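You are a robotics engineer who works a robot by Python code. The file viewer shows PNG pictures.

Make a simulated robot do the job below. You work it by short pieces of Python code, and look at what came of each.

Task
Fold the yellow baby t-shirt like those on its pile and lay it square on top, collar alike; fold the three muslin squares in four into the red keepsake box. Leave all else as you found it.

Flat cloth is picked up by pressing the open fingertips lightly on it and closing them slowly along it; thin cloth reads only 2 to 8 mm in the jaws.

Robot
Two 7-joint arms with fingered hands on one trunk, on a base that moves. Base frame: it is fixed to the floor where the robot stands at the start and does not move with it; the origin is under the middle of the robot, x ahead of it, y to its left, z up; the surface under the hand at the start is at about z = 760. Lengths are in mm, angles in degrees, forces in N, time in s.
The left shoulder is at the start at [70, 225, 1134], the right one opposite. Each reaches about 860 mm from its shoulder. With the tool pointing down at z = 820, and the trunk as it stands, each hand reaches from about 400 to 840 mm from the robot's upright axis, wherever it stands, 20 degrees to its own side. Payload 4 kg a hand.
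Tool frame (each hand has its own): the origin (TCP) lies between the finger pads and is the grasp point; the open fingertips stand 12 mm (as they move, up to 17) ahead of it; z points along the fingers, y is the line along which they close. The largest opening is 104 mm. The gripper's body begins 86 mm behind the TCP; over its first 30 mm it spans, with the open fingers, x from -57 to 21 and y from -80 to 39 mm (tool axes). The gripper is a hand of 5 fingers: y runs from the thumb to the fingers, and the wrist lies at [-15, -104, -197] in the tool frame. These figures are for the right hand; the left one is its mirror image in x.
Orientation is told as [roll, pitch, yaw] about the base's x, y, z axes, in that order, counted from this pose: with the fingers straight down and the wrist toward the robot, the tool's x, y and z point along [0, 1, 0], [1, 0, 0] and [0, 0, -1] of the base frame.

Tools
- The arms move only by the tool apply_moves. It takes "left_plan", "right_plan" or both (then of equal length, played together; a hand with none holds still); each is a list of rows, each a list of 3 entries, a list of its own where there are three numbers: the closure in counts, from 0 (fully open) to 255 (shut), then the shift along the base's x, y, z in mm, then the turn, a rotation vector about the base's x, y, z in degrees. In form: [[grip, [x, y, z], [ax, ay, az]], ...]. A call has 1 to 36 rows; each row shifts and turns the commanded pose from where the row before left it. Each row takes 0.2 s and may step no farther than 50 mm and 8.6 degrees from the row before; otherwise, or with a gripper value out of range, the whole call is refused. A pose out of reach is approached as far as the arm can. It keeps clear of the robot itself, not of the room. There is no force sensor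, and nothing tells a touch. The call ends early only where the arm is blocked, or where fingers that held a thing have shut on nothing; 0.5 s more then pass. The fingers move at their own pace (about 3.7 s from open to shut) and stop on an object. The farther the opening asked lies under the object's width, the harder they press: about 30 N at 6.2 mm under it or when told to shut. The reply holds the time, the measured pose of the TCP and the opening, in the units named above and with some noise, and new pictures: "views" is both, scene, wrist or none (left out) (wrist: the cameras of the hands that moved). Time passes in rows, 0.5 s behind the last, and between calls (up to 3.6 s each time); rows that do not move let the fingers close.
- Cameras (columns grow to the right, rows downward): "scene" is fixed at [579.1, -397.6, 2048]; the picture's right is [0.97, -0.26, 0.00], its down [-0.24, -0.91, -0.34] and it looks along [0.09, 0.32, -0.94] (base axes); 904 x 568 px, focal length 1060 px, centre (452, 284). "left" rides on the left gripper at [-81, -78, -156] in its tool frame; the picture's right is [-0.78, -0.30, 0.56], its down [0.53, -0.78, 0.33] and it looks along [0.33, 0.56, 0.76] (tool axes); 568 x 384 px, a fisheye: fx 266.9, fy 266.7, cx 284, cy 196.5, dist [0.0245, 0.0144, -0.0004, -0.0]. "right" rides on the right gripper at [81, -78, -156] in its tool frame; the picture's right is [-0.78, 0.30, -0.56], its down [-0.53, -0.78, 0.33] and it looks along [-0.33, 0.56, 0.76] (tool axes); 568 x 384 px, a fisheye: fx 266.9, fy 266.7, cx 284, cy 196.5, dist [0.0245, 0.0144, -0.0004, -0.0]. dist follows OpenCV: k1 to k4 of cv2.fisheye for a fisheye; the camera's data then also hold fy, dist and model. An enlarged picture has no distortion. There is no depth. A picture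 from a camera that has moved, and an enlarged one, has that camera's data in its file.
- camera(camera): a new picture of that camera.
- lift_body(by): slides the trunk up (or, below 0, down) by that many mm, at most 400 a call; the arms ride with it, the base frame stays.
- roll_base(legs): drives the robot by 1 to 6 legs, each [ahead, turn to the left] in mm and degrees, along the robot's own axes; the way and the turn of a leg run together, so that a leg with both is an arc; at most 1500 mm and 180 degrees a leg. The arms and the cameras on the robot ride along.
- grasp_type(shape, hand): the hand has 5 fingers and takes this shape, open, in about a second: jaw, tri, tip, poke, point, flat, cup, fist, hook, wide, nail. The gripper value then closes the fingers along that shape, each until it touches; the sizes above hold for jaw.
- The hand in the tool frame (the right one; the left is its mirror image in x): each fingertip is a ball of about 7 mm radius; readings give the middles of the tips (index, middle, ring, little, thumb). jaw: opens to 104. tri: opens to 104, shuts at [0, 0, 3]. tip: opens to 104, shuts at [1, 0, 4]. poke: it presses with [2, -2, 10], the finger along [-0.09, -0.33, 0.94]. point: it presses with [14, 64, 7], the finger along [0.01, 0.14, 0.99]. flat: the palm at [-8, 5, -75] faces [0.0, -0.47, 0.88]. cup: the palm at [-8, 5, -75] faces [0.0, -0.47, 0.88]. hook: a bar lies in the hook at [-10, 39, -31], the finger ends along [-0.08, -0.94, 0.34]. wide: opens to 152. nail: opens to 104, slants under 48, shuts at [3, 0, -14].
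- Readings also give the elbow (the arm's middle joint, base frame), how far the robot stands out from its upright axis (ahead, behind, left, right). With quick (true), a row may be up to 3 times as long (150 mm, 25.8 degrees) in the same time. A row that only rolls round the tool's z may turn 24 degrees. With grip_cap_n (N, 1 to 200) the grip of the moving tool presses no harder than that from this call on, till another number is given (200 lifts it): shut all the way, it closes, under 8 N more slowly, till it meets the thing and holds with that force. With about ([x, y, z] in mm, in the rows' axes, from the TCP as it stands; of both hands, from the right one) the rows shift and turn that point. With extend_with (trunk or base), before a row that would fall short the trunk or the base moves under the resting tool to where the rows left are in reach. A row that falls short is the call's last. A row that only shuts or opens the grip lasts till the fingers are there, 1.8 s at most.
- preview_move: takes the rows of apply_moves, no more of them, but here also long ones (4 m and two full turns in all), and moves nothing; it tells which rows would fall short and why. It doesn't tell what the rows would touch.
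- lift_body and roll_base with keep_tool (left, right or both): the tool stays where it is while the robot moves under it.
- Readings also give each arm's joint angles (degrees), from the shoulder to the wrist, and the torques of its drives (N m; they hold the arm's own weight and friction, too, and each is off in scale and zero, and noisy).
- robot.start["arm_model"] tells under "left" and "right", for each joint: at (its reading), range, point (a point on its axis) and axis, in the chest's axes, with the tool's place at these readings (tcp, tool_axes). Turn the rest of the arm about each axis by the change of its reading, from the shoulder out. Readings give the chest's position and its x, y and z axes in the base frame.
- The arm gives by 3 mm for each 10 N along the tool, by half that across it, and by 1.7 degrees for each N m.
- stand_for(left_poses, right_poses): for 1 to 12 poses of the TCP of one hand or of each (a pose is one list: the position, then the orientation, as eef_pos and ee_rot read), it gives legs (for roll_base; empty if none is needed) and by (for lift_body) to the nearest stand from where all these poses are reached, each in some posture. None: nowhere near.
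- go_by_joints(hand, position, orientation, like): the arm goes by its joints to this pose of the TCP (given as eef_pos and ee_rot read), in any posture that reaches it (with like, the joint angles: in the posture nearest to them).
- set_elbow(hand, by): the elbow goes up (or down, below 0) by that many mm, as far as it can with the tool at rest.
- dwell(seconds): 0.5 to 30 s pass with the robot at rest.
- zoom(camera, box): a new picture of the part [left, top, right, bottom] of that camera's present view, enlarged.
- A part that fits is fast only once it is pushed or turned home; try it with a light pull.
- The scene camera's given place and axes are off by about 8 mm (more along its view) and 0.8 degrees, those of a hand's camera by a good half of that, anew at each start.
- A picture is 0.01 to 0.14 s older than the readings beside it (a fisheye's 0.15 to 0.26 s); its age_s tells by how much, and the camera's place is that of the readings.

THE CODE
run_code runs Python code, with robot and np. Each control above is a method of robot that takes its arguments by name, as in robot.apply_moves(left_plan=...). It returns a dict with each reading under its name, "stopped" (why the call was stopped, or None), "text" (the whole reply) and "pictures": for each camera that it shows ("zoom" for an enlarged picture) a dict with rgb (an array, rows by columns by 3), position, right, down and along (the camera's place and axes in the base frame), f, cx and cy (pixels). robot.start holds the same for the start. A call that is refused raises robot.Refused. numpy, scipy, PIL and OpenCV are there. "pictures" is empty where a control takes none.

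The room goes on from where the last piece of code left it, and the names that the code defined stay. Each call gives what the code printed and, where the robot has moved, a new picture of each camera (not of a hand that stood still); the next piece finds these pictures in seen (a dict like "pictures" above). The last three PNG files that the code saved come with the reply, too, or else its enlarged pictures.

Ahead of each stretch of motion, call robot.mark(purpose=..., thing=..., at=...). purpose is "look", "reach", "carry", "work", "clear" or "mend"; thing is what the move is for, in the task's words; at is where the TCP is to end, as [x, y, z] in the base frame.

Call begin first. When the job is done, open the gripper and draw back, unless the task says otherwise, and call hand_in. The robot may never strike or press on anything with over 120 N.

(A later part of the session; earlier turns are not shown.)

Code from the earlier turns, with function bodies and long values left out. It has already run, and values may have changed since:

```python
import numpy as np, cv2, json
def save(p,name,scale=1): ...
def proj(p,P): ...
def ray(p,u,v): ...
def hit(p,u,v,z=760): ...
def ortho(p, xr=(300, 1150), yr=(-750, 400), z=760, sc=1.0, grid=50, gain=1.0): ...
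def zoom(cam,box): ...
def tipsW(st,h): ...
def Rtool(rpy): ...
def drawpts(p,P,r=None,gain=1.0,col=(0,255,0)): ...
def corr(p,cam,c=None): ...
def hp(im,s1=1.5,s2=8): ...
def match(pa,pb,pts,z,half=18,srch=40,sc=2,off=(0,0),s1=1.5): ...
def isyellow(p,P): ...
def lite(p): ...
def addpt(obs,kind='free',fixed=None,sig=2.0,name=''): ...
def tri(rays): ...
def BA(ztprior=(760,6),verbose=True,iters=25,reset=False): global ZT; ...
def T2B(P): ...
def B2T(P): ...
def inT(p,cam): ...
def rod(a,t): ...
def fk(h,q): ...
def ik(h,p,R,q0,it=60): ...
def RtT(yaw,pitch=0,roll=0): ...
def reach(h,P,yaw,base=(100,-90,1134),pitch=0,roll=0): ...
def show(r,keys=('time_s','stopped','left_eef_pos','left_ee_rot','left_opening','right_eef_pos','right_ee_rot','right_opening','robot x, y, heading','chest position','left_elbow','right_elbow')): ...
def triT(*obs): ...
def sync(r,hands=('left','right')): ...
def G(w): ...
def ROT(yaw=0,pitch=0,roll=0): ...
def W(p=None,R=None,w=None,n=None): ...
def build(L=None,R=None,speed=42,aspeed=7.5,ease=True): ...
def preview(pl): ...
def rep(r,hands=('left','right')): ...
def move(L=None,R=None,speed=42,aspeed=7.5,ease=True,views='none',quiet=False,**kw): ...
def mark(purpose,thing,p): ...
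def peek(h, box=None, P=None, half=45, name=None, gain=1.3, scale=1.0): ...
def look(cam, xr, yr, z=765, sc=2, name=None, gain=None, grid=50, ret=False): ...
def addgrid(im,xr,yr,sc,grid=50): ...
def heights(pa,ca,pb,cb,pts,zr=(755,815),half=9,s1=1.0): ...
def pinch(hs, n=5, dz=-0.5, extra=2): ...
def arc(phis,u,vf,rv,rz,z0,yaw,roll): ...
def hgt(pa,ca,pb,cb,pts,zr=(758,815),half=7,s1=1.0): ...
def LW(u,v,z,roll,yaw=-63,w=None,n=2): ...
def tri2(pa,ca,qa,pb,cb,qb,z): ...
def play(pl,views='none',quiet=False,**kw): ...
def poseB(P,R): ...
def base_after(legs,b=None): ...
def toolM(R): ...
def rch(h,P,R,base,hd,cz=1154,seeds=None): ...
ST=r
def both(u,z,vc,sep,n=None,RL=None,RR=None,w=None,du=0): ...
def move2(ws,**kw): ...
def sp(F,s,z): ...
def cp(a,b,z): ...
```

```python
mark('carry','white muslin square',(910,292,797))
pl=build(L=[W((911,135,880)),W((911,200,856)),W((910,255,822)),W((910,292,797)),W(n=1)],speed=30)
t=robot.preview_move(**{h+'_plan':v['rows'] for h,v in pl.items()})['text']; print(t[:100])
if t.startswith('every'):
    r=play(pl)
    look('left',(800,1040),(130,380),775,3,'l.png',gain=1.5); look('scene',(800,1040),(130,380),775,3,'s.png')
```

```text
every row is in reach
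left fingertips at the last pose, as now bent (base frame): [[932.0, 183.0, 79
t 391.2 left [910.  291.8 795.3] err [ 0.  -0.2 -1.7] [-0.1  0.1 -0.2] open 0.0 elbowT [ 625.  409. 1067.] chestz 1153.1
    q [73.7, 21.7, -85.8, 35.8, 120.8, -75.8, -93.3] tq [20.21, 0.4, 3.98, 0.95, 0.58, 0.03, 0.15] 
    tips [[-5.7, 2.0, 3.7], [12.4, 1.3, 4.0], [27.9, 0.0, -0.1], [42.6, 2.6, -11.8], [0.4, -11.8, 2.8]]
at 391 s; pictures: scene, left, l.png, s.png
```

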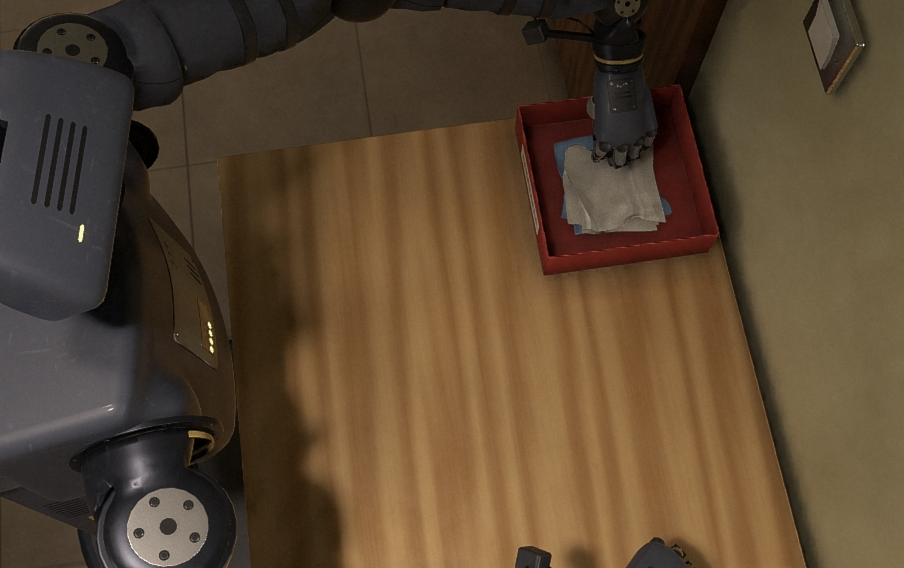

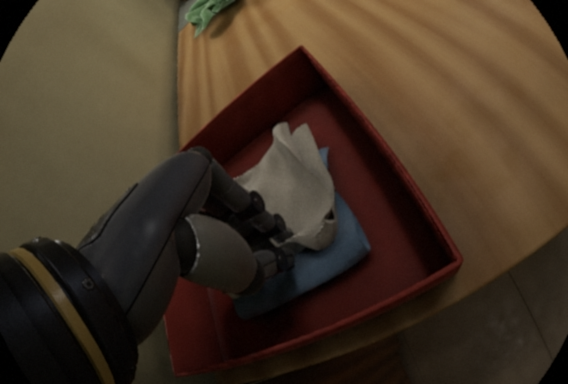

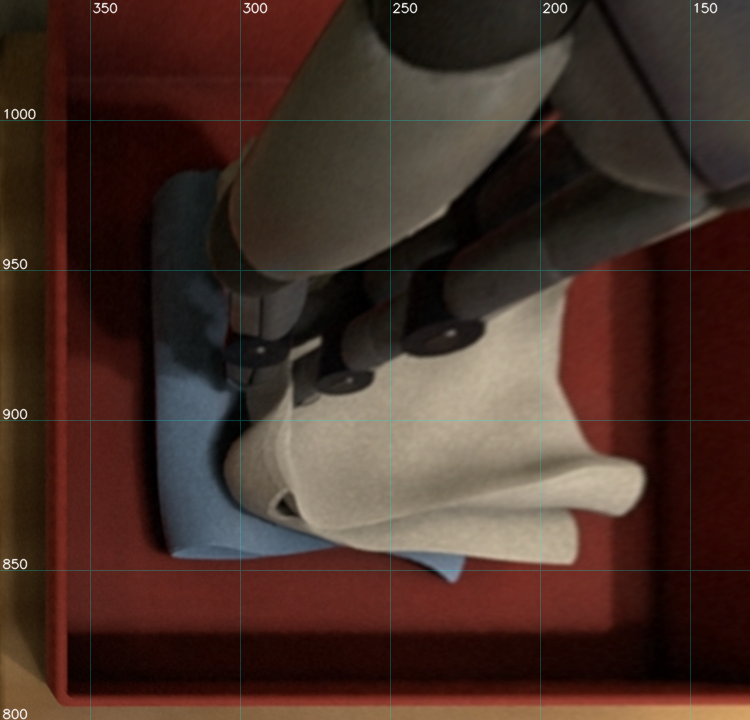

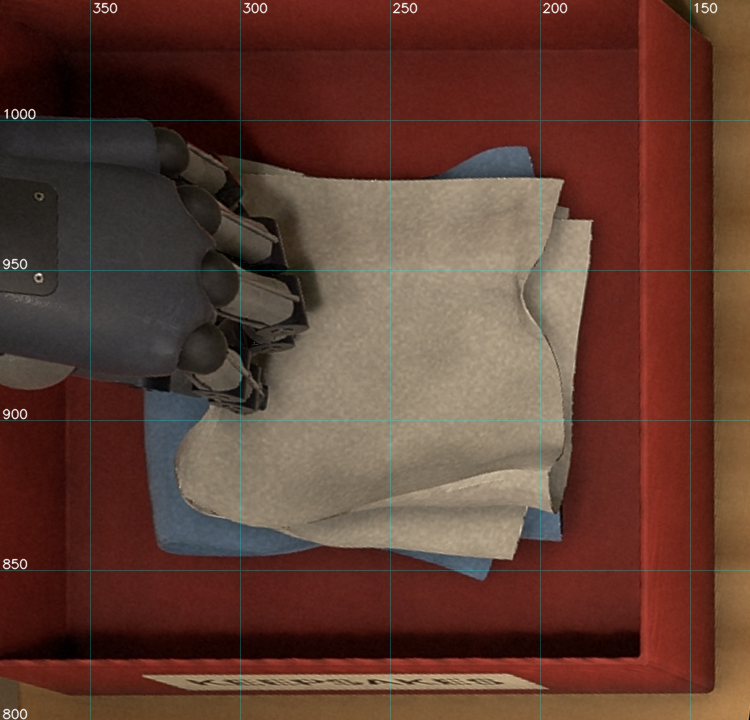

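```python
mark('clear','white muslin square',(880,255,885))
r=move(L=[W((910,298,794),n=1),W(w=28,n=1)],quiet=True,ease=False)
print(ST['left_opening'])
r=move(L=[W((910,301,815),n=2),W((908,298,850),n=2),W((850,245,885),(-78,0),n=2),W(n=1)])
look('left',(800,1040),(130,380),780,3,'l.png',gain=1.5); look('scene',(800,1040),(130,380),780,3,'s.png')
```

```text
27.2
t 394.5 left [851.1 244.3 883.7] err [ 1.1 -0.7 -1.3] [-0.2 -0.2  0.1] open 27.3 elbowT [ 571.  497. 1113.] chestz 1152.7
    q [81.3, 40.2, -88.9, 80.4, 114.1, -60.1, -55.4] tq [17.04, 0.15, 6.95, 0.13, 0.58, 0.36, 0.07] 
    tips [[-6.1, 20.9, 4.1], [10.8, 21.0, 4.4], [28.5, 22.2, 0.3], [41.6, 22.8, -11.6], [0.0, -22.6, 3.7]]
at 395 s; pictures: scene, left, l.png, s.png
```

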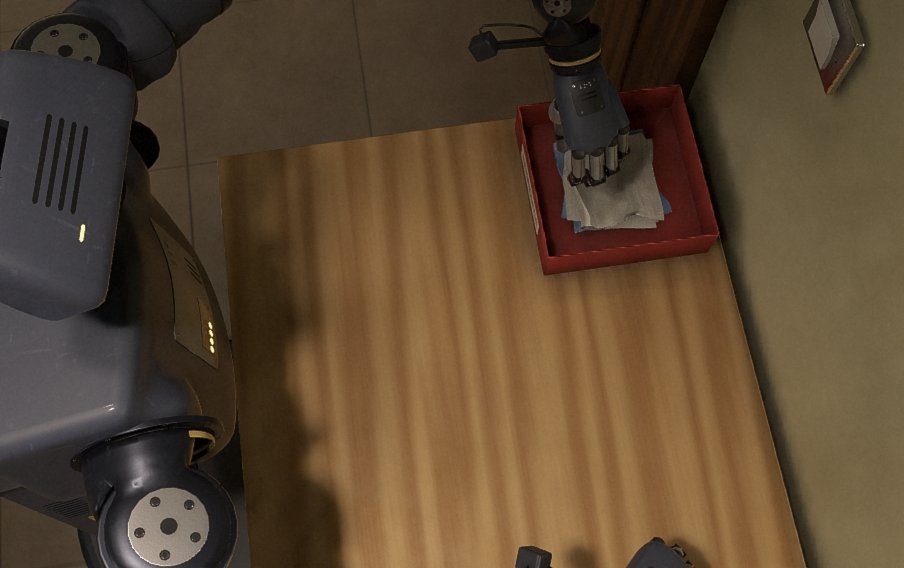

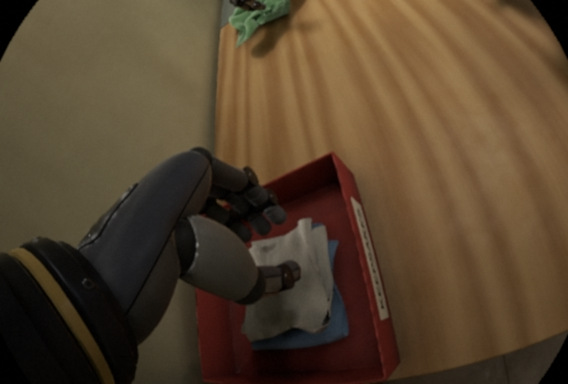

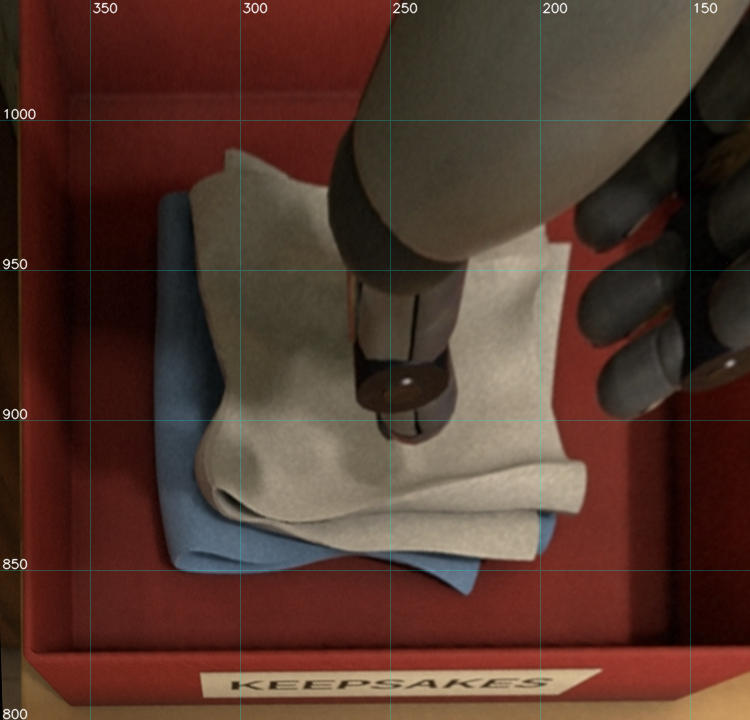

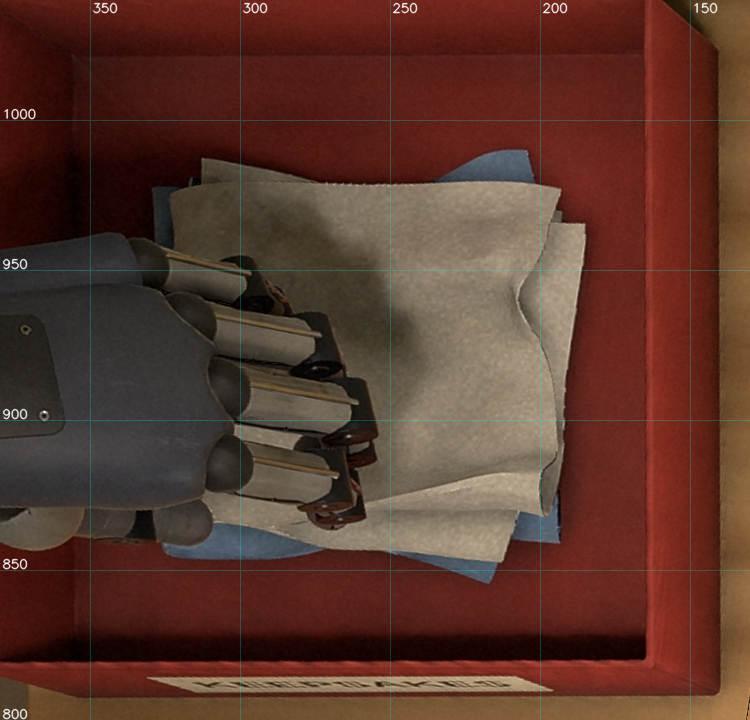

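```python
zl=peek('left',P=(910,250,780),half=80,name='l.png',gain=1.9,scale=1.5)
zs=peek('scene',P=(910,250,780),half=60)
for v in (305,280,250,225,205):
    print(v,[(x,z,c) for x,y,z,c in hgt(zl,'left',zs,'scene',[(u,v) for u in range(865,976,15)],zr=(762,820),half=6) if c>0.5])
look('right',(740,1060),(-570,-250),765,2.8,'r.png',gain=1.2)
save(robot.camera(camera='right')['pictures']['right']['rgb'],'s.png',1.6)
```

```text
305 [(895, 774.0, 0.54), (925, 796.5, 0.53), (955, 801.0, 0.51), (970, 786.5, 0.73)]
280 [(865, 779.5, 0.56), (955, 776.0, 0.58), (970, 781.0, 0.88)]
250 [(865, 774.5, 0.92), (880, 773.5, 0.72), (910, 797.0, 0.52), (940, 794.5, 0.59), (955, 791.5, 0.56)]
225 [(865, 781.5, 0.82), (880, 785.5, 0.96), (895, 762.0, 0.85), (925, 796.0, 0.6), (955, 784.0, 0.52), (970, 771.5, 0.6)]
205 [(865, 804.0, 0.72), (880, 786.5, 0.81), (895, 772.5, 0.76), (970, 781.0, 0.54)]
at 395 s; pictures: l.png, r.png, s.png
```

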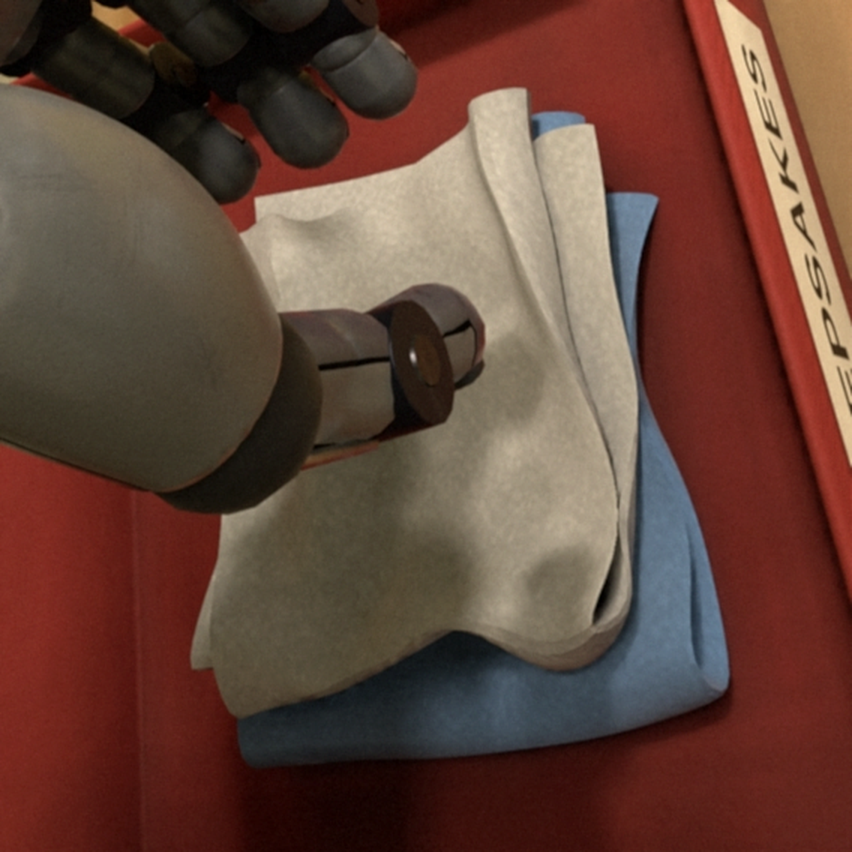

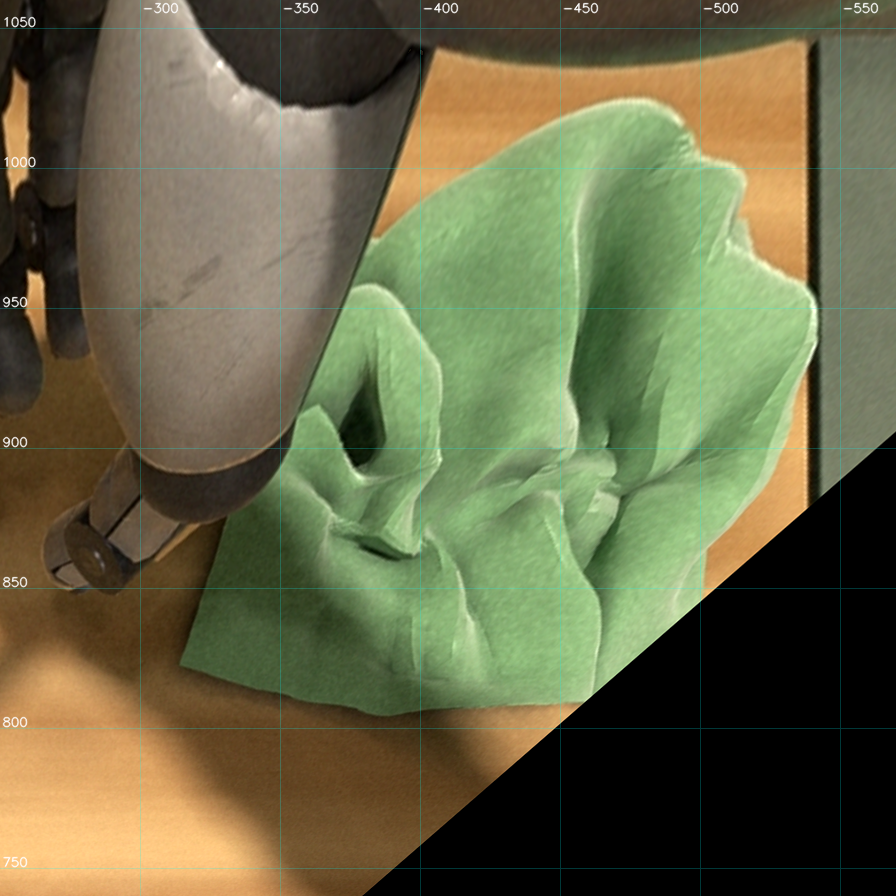

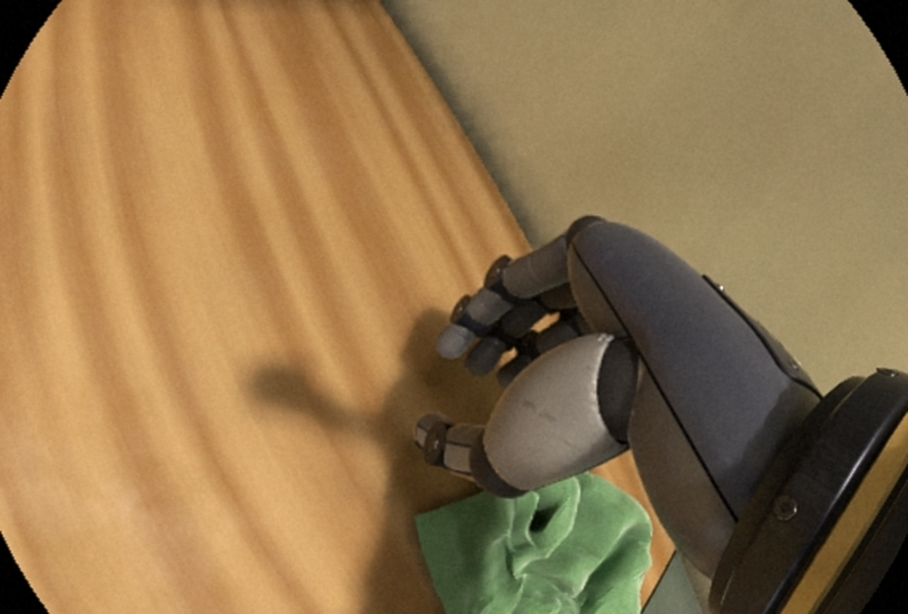

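```python
zr=peek('right',P=(920,-440,775),half=75,name='r.png',gain=1.15,scale=1.7)
zl=peek('left',P=(920,-440,775),half=35,name='l.png',gain=1.4,scale=1.5)
names=[k for k,v in globals().items() if isinstance(v,dict) and 'rgb' in v]
for k in names:
    p=globals()[k]; print(k,np.round(B2T(np.array(p['position'],float))),p['rgb'].shape[:2],round(float(p['f'])) if 'f' in p else None)
```

```text
z1 [ 621. -328. 2048.] (568, 904) 4014
z2 [ 621. -328. 2048.] (568, 904) 7486
z3 [ 858.  -88. 1159.] (568, 568) 132
zs [ 621. -328. 2048.] (568, 904) 5016
zl [ 755.  304. 1039.] (568, 568) 1428
zr [ 720. -228. 1005.] (568, 568) 699
sc0 [ 619. -320. 2042.] (568, 904) 1060
baseR [ 401. -279. 1049.] (568, 568) 249
pc [ 474.  -94. 1033.] (568, 568) 286
za [ 857.  -19. 1161.] (568, 568) 187
zb [ 858.  -90. 1160.] (568, 568) 452
zc [ 621. -328. 2048.] (568, 904) 3338
zl_ [ 456. -269. 1033.] (568, 568) 189
zr_ [ 605. -389. 1026.] (568, 568) 203
zs_ [ 621. -328. 2048.] (568, 904) 2980
zl2 [ 494.  147. 1046.] (568, 568) 262
zt [ 494.  147. 1046.] (568, 568) 1200
zl_prev [ 456. -269. 1033.] (568, 568) 190
pr [ 605. -389. 1026.] (384, 568) 267
z [688. 130. 923.] (568, 568) 1083
zw [ 621. -328. 2048.] (568, 904) 7818
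zb_ [ 621. -328. 2048.] (568, 904) 2813
zg [ 483. -219. 1042.] (568, 568) 638
ps [ 621. -328. 2048.] (568, 904) 1060
zz [ 652. -247. 2042.] (568, 904) 2076
z4 [594. 232. 927.] (568, 568) 1289
z5 [ 621. -328. 2048.] (568, 904) 3758
pl_ [ 857.  -19. 1161.] (384, 568) 267
pr_ [ 858.  -90. 1160.] (384, 568) 267
at 395 s; pictures: r.png, l.png
```

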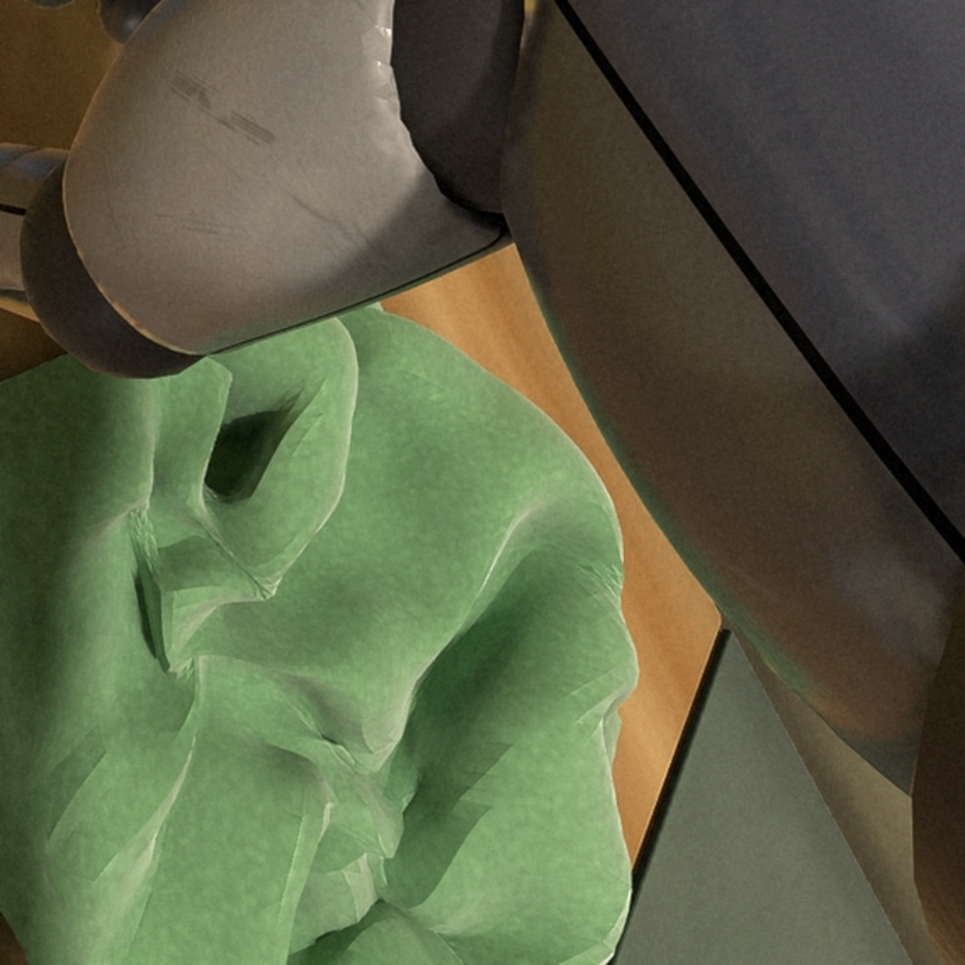

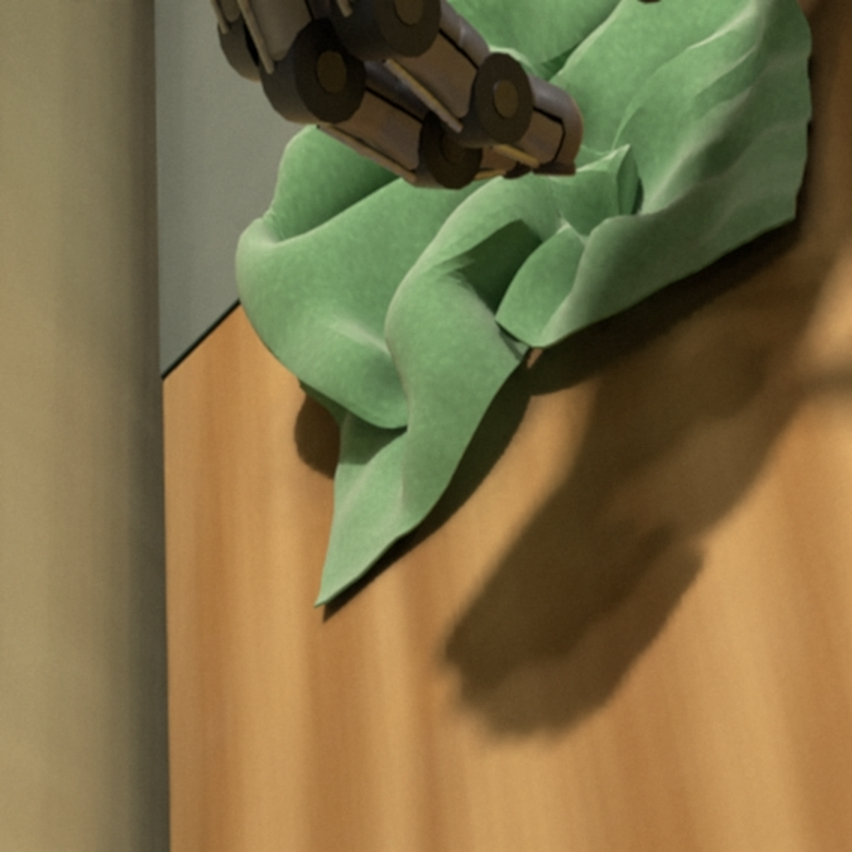

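```python
mark('reach','green muslin square',(809,-325,772.5))
r=move(R=[W((814,-310,825),(0,2),n=4),W((809,-325,792),(-15,3),n=2),W(n=1)],L=[W((800,170,880),(-62,0),w=24,n=4),W((775,130,870),(-50,0),n=2),W(n=1)])
look('right',(780,900),(-410,-280),764,6,'r.png',gain=1.3,grid=20)
```

```text
t 396.4 left [775.  129.7 868.2] err [-0.  -0.3 -1.8] [-0.2  0.1  0.1] open 23.7 elbowT [ 580.  489. 1129.] chestz 1152.9
    q [85.8, 38.3, -101.0, 111.9, 67.3, -43.7, 24.1] tq [14.77, 0.15, 6.7, 0.39, -0.01, 0.76, 0.06] 
    tips [[-6.0, 19.4, 4.0], [10.6, 19.0, 4.2], [27.7, 20.6, 1.1], [42.1, 22.3, -12.3], [-0.1, -19.8, 2.8]]
t 396.4 right [ 808.8 -324.4  791.6] err [-0.2  0.6 -0.4] [ 0.1  0.2 -0.1] open 27.2 elbowT [ 501. -496. 1128.] chestz 1152.9
    q [65.2, 83.7, -94.3, 116.0, 36.9, -52.7, 78.8] tq [8.36, 4.84, 8.53, 0.61, -0.57, -0.01, -0.23] 
    tips [[5.7, 20.1, 4.4], [-11.6, 19.8, 4.0], [-28.3, 20.7, -0.5], [-43.2, 23.2, -12.0], [0.4, -21.4, 3.4]]
at 396 s; pictures: scene, right, left, r.png
```

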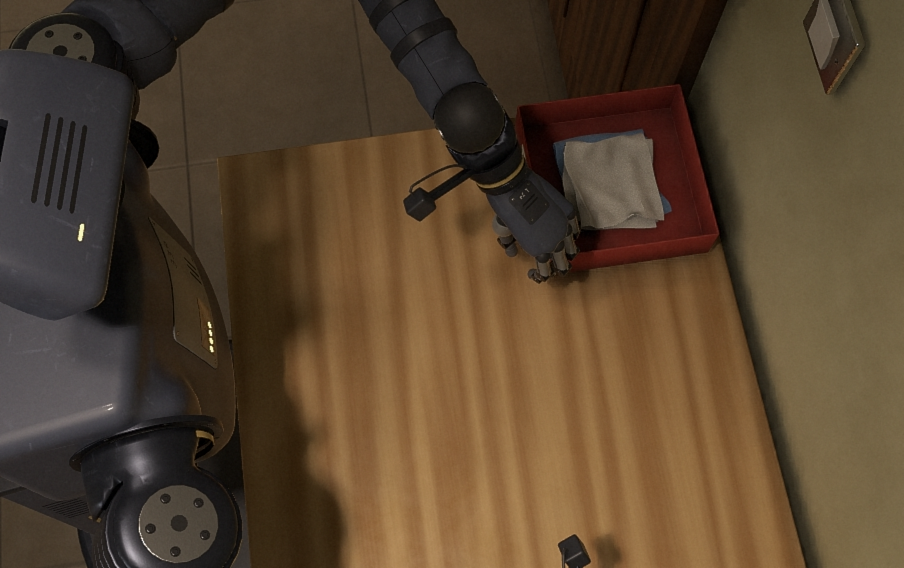

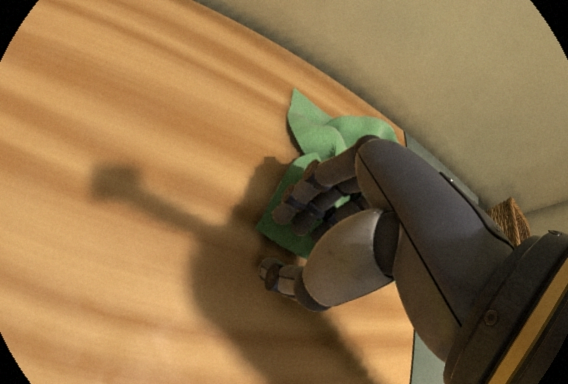

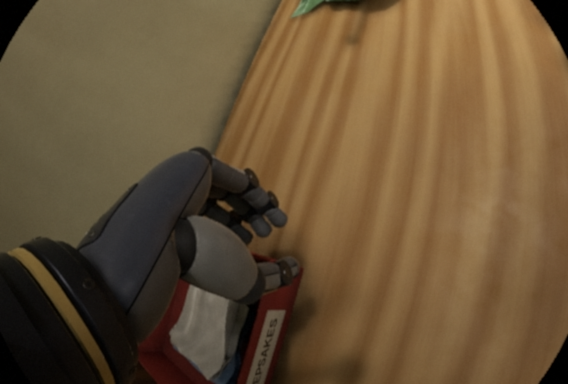

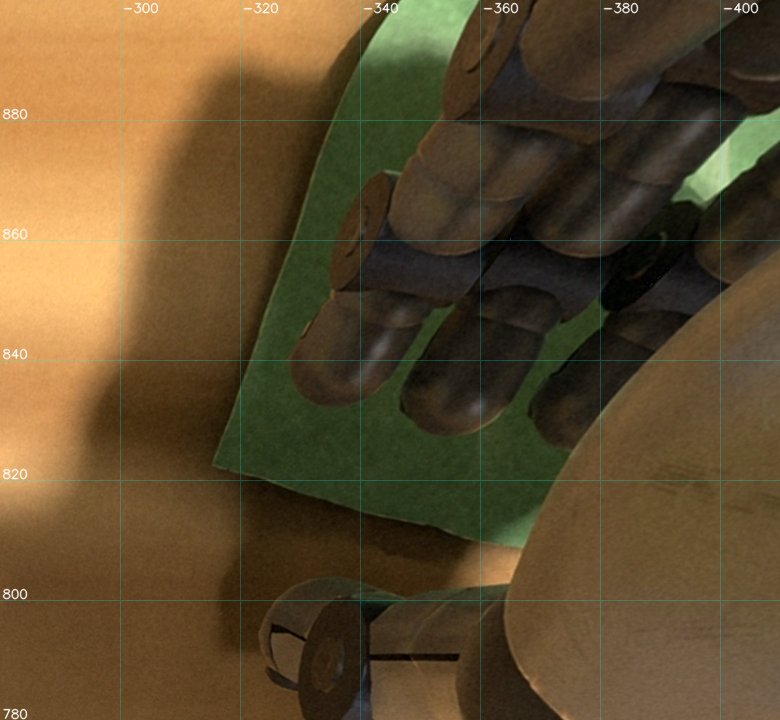

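```python
r=move(R=[W((809,-329,772.4),n=3)],quiet=True)
mark('carry','green muslin square',(775,-75,772.4))
r=move(R=[W((808,-240,772.4),(-12,3)),W((795,-150,772.4),(-6,3)),W((775,-75,772.4),(0,3)),W(n=1)],speed=32)
look('left',(720,1040),(-340,-20),765,2.8,'l.png',gain=1.4); look('right',(720,1040),(-340,-20),765,2.8,'r.png',gain=1.2); look('scene',(720,1040),(-340,-20),765,2.8,'s.png')
```

```text
t 399.8 right [775.  -73.5 773.4] err [0.  1.5 1. ] [0.2 0.  0. ] open 27.7 elbowT [ 642. -388. 1053.] chestz 1153.4
    q [64.5, 49.6, -97.3, 122.9, 26.1, -77.2, 93.8] tq [11.17, 2.6, 6.13, 1.16, -0.15, -0.09, -0.2] 
    tips [[4.9, 19.5, 3.8], [-10.9, 20.9, 2.8], [-28.3, 20.7, -0.5], [-43.2, 23.2, -12.0], [0.4, -21.4, 3.4]]
at 400 s; pictures: scene, right, l.png, r.png, s.png
```

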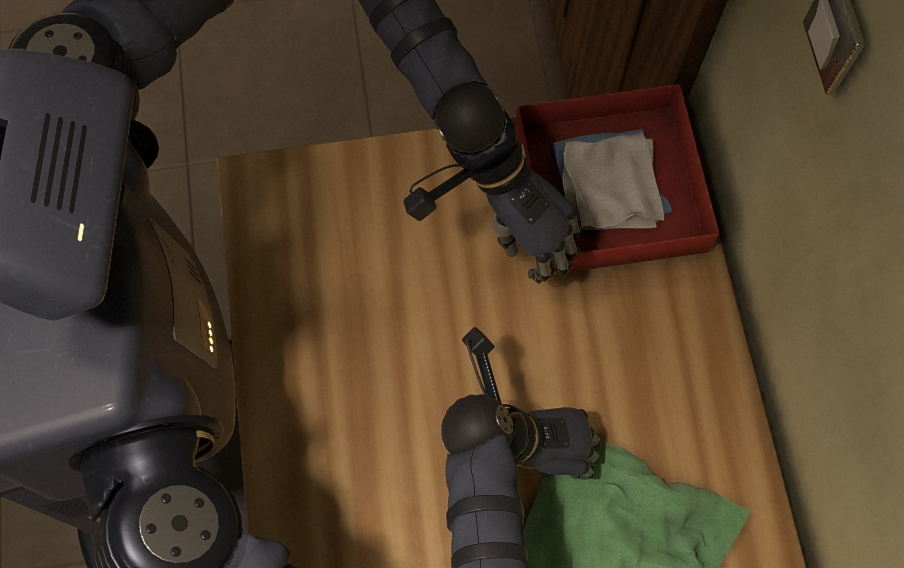

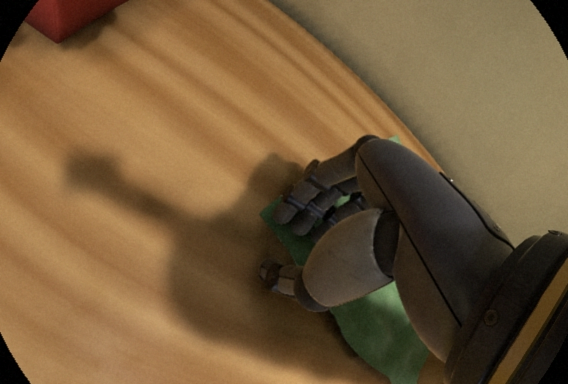

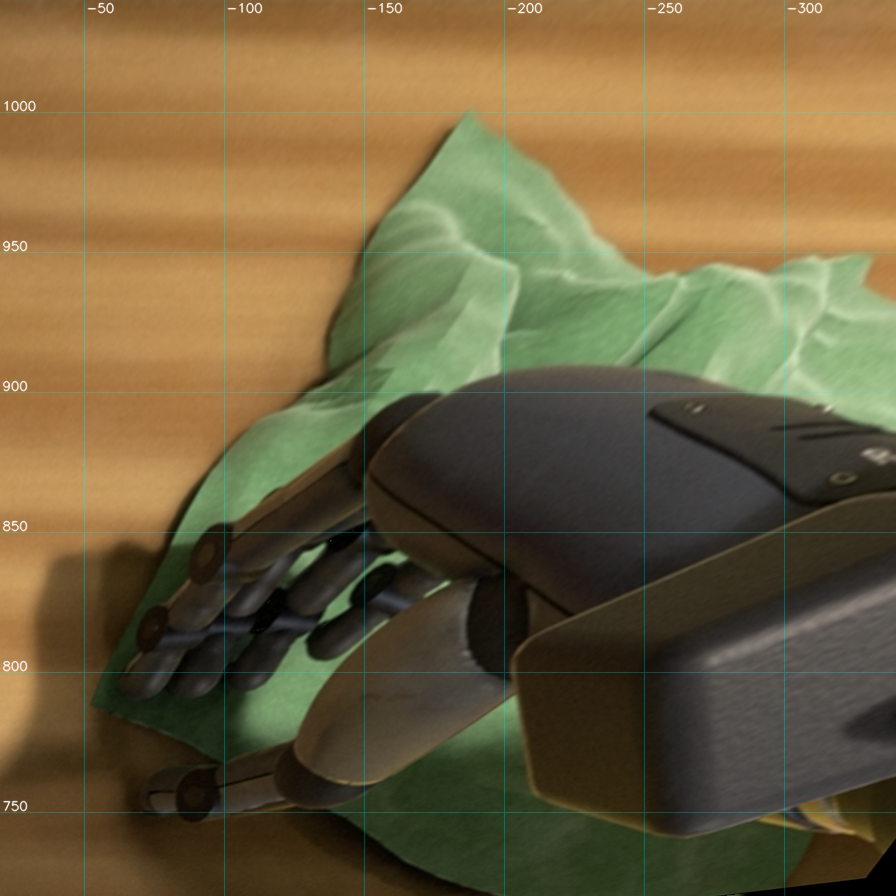

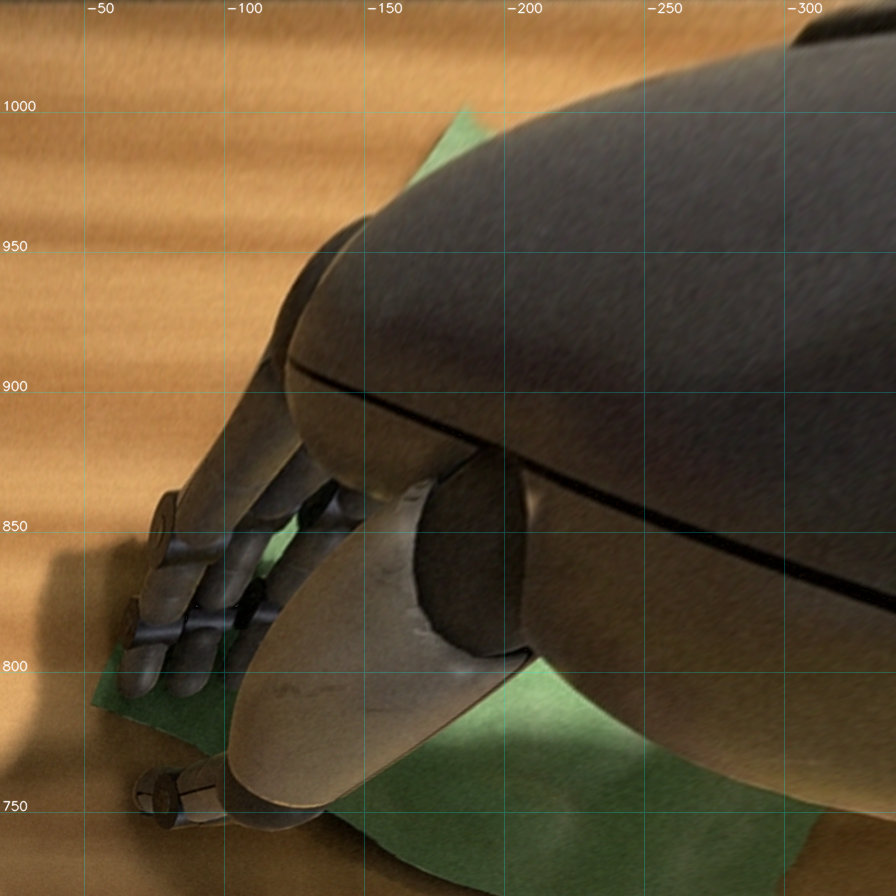

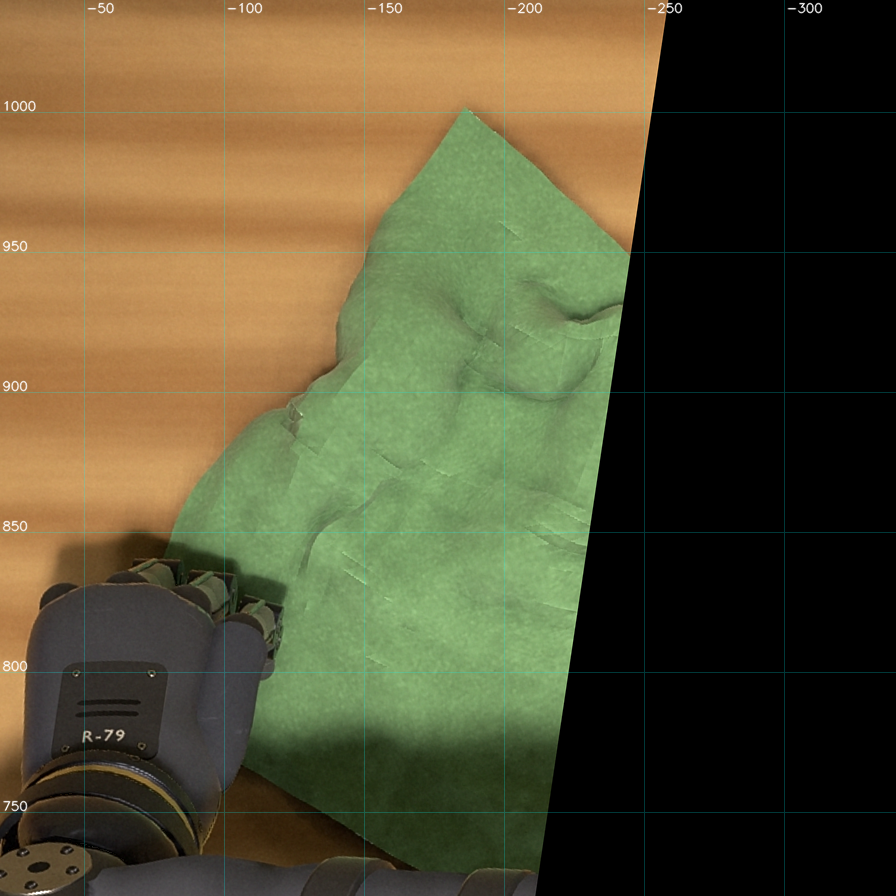

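```python
mark('reach','green muslin square',(782,-58,785))
r=move(R=[W((775,-80,800),n=1.5),W((790,-190,850),(15,0),n=3),W((815,-270,870),(20,0),n=2),W(n=2),W(n=1)],
       L=[W((775,125,868),n=1.5),W((778,50,845),(-55,1),n=3),W((781,-30,810),(-59,3),n=2),W((782,-58,788),(-60,3),n=2),W(n=1)])
look('left',(660,1020),(-430,-20),765,2.2,'l.png',gain=1.4); look('right',(660,1020),(-430,-20),765,2.2,'r.png',gain=1.2)
```

```text
t 402.4 left [783.  -58.4 786.3] err [ 1.  -0.4 -1.7] [ 0.3 -0.1 -0.2] open 23.7 elbowT [ 657.  314. 1075.] chestz 1153.2
    q [77.0, 4.1, -103.5, 85.1, 64.8, -42.8, 22.8] tq [16.64, -1.31, 6.61, 1.47, -0.1, 0.71, 0.19] 
    tips [[-6.0, 19.4, 4.0], [10.6, 19.0, 4.2], [27.7, 20.6, 1.1], [42.1, 22.3, -12.3], [-0.1, -19.8, 2.8]]
t 402.4 right [ 815.3 -269.2  869.8] err [ 0.3  0.8 -0.2] [ 0.2 -0.   0.1] open 26.5 elbowT [ 483. -502. 1145.] chestz 1153.2
    q [77.4, 87.7, -93.8, 119.5, 62.8, -42.3, 31.1] tq [8.39, 2.09, 8.92, 0.23, -0.14, 0.51, -0.17] 
    tips [[6.7, 20.4, 4.4], [-10.6, 20.9, 4.0], [-28.3, 20.7, -0.5], [-43.2, 23.2, -12.0], [0.4, -21.4, 3.4]]
at 402 s; pictures: scene, right, left, l.png, r.png
```

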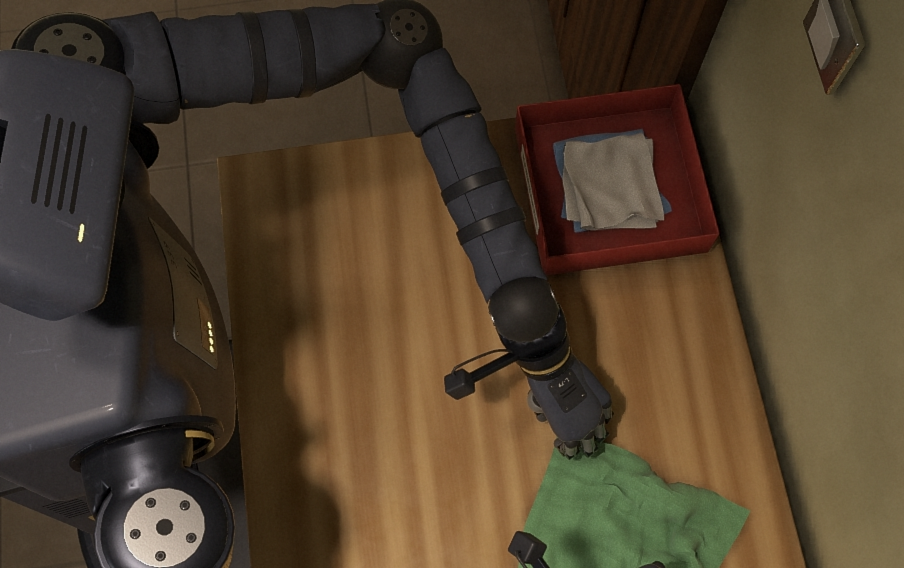

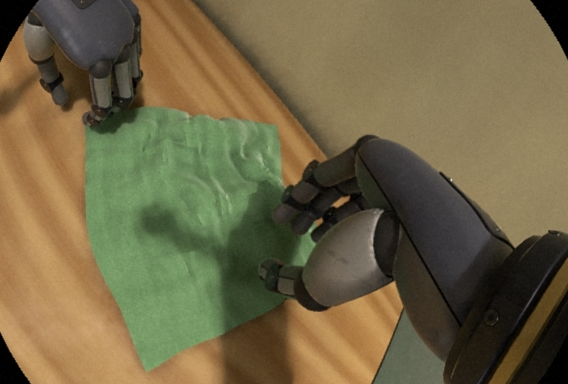

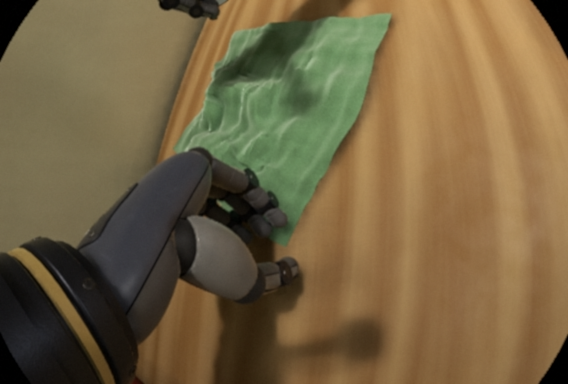

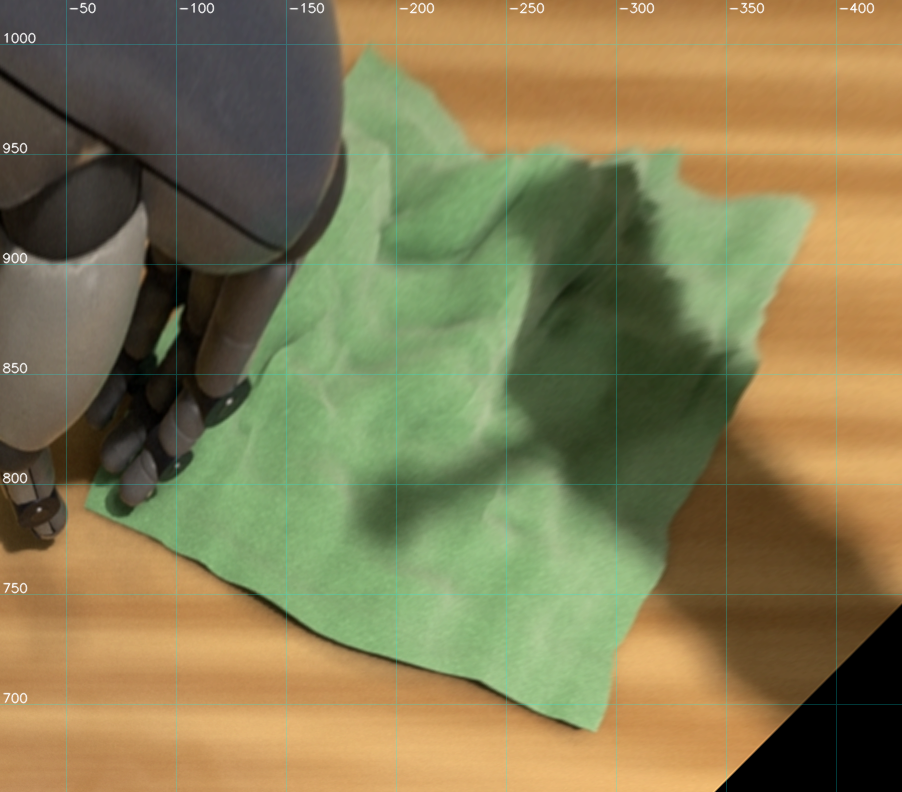

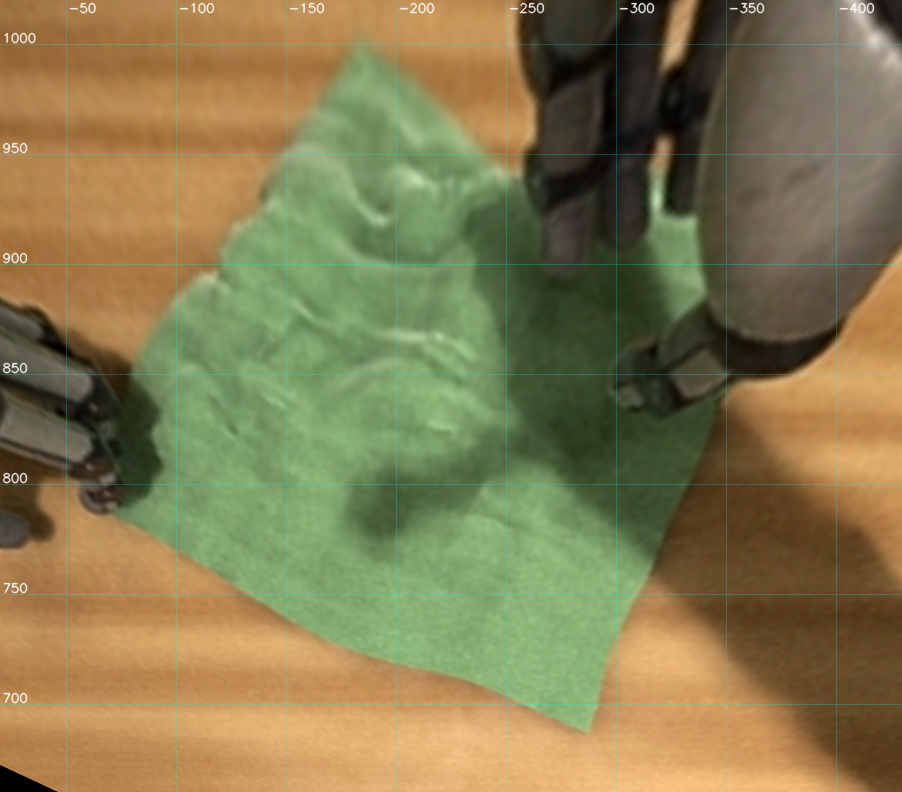

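```python
mark('reach','green muslin square',(724,-279,773.5))
r=move(R=[W((735,-278,805),(10,-8),n=3),W((724.4,-279.4,784),n=1.5),W((724.4,-279.4,773.4),n=2)],L=[W((782,-59,786),n=3),W((782,-61,782),n=1.5),W((782,-61,773.0),n=2)],quiet=True)
mark('carry','green muslin square',(696,86,773))
r=move(L=[W((741,15,773.0),(-48.5,3),n=4),W((696,86,773.0),(-37,3),n=4),W(n=1)],R=[W((728,-215,773.4),n=4),W((732.7,-146,773.4),n=4),W(n=1)])
look('left',(660,1000),(-220,130),765,2.4,'l.png',gain=1.3); look('right',(660,1000),(-220,130),765,2.4,'r.png',gain=1.2); look('scene',(660,1000),(-220,130),765,2.4,'s.png')
```

```text
t 406.6 left [696.8  85.6 774. ] err [ 0.8 -0.4  1. ] [-0.1 -0.3 -0.1] open 22.8 elbowT [ 589.  454. 1047.] chestz 1152.5
    q [69.8, 30.9, -104.0, 119.6, 32.4, -58.0, 60.0] tq [12.22, 0.16, 4.04, 2.02, 0.03, -0.05, 0.0] 
    tips [[-6.0, 19.4, 4.0], [10.6, 19.0, 4.2], [27.7, 20.6, 1.1], [42.1, 22.3, -12.3], [-0.1, -19.8, 2.8]]
t 406.6 right [ 732.4 -145.8  775. ] err [-0.3  0.2  1.6] [-0.   0.1  0. ] open 27.6 elbowT [ 572. -460. 1093.] chestz 1152.5
    q [68.1, 68.2, -115.1, 135.0, -0.6, -63.6, 98.0] tq [7.1, 2.35, 5.02, 1.33, -0.5, -0.01, -0.12] 
    tips [[6.7, 20.4, 4.4], [-10.6, 20.9, 4.0], [-28.3, 20.7, -0.5], [-43.2, 23.2, -12.0], [0.3, -20.8, 2.5]]
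at 407 s; pictures: scene, right, left, l.png, r.png, s.png
```

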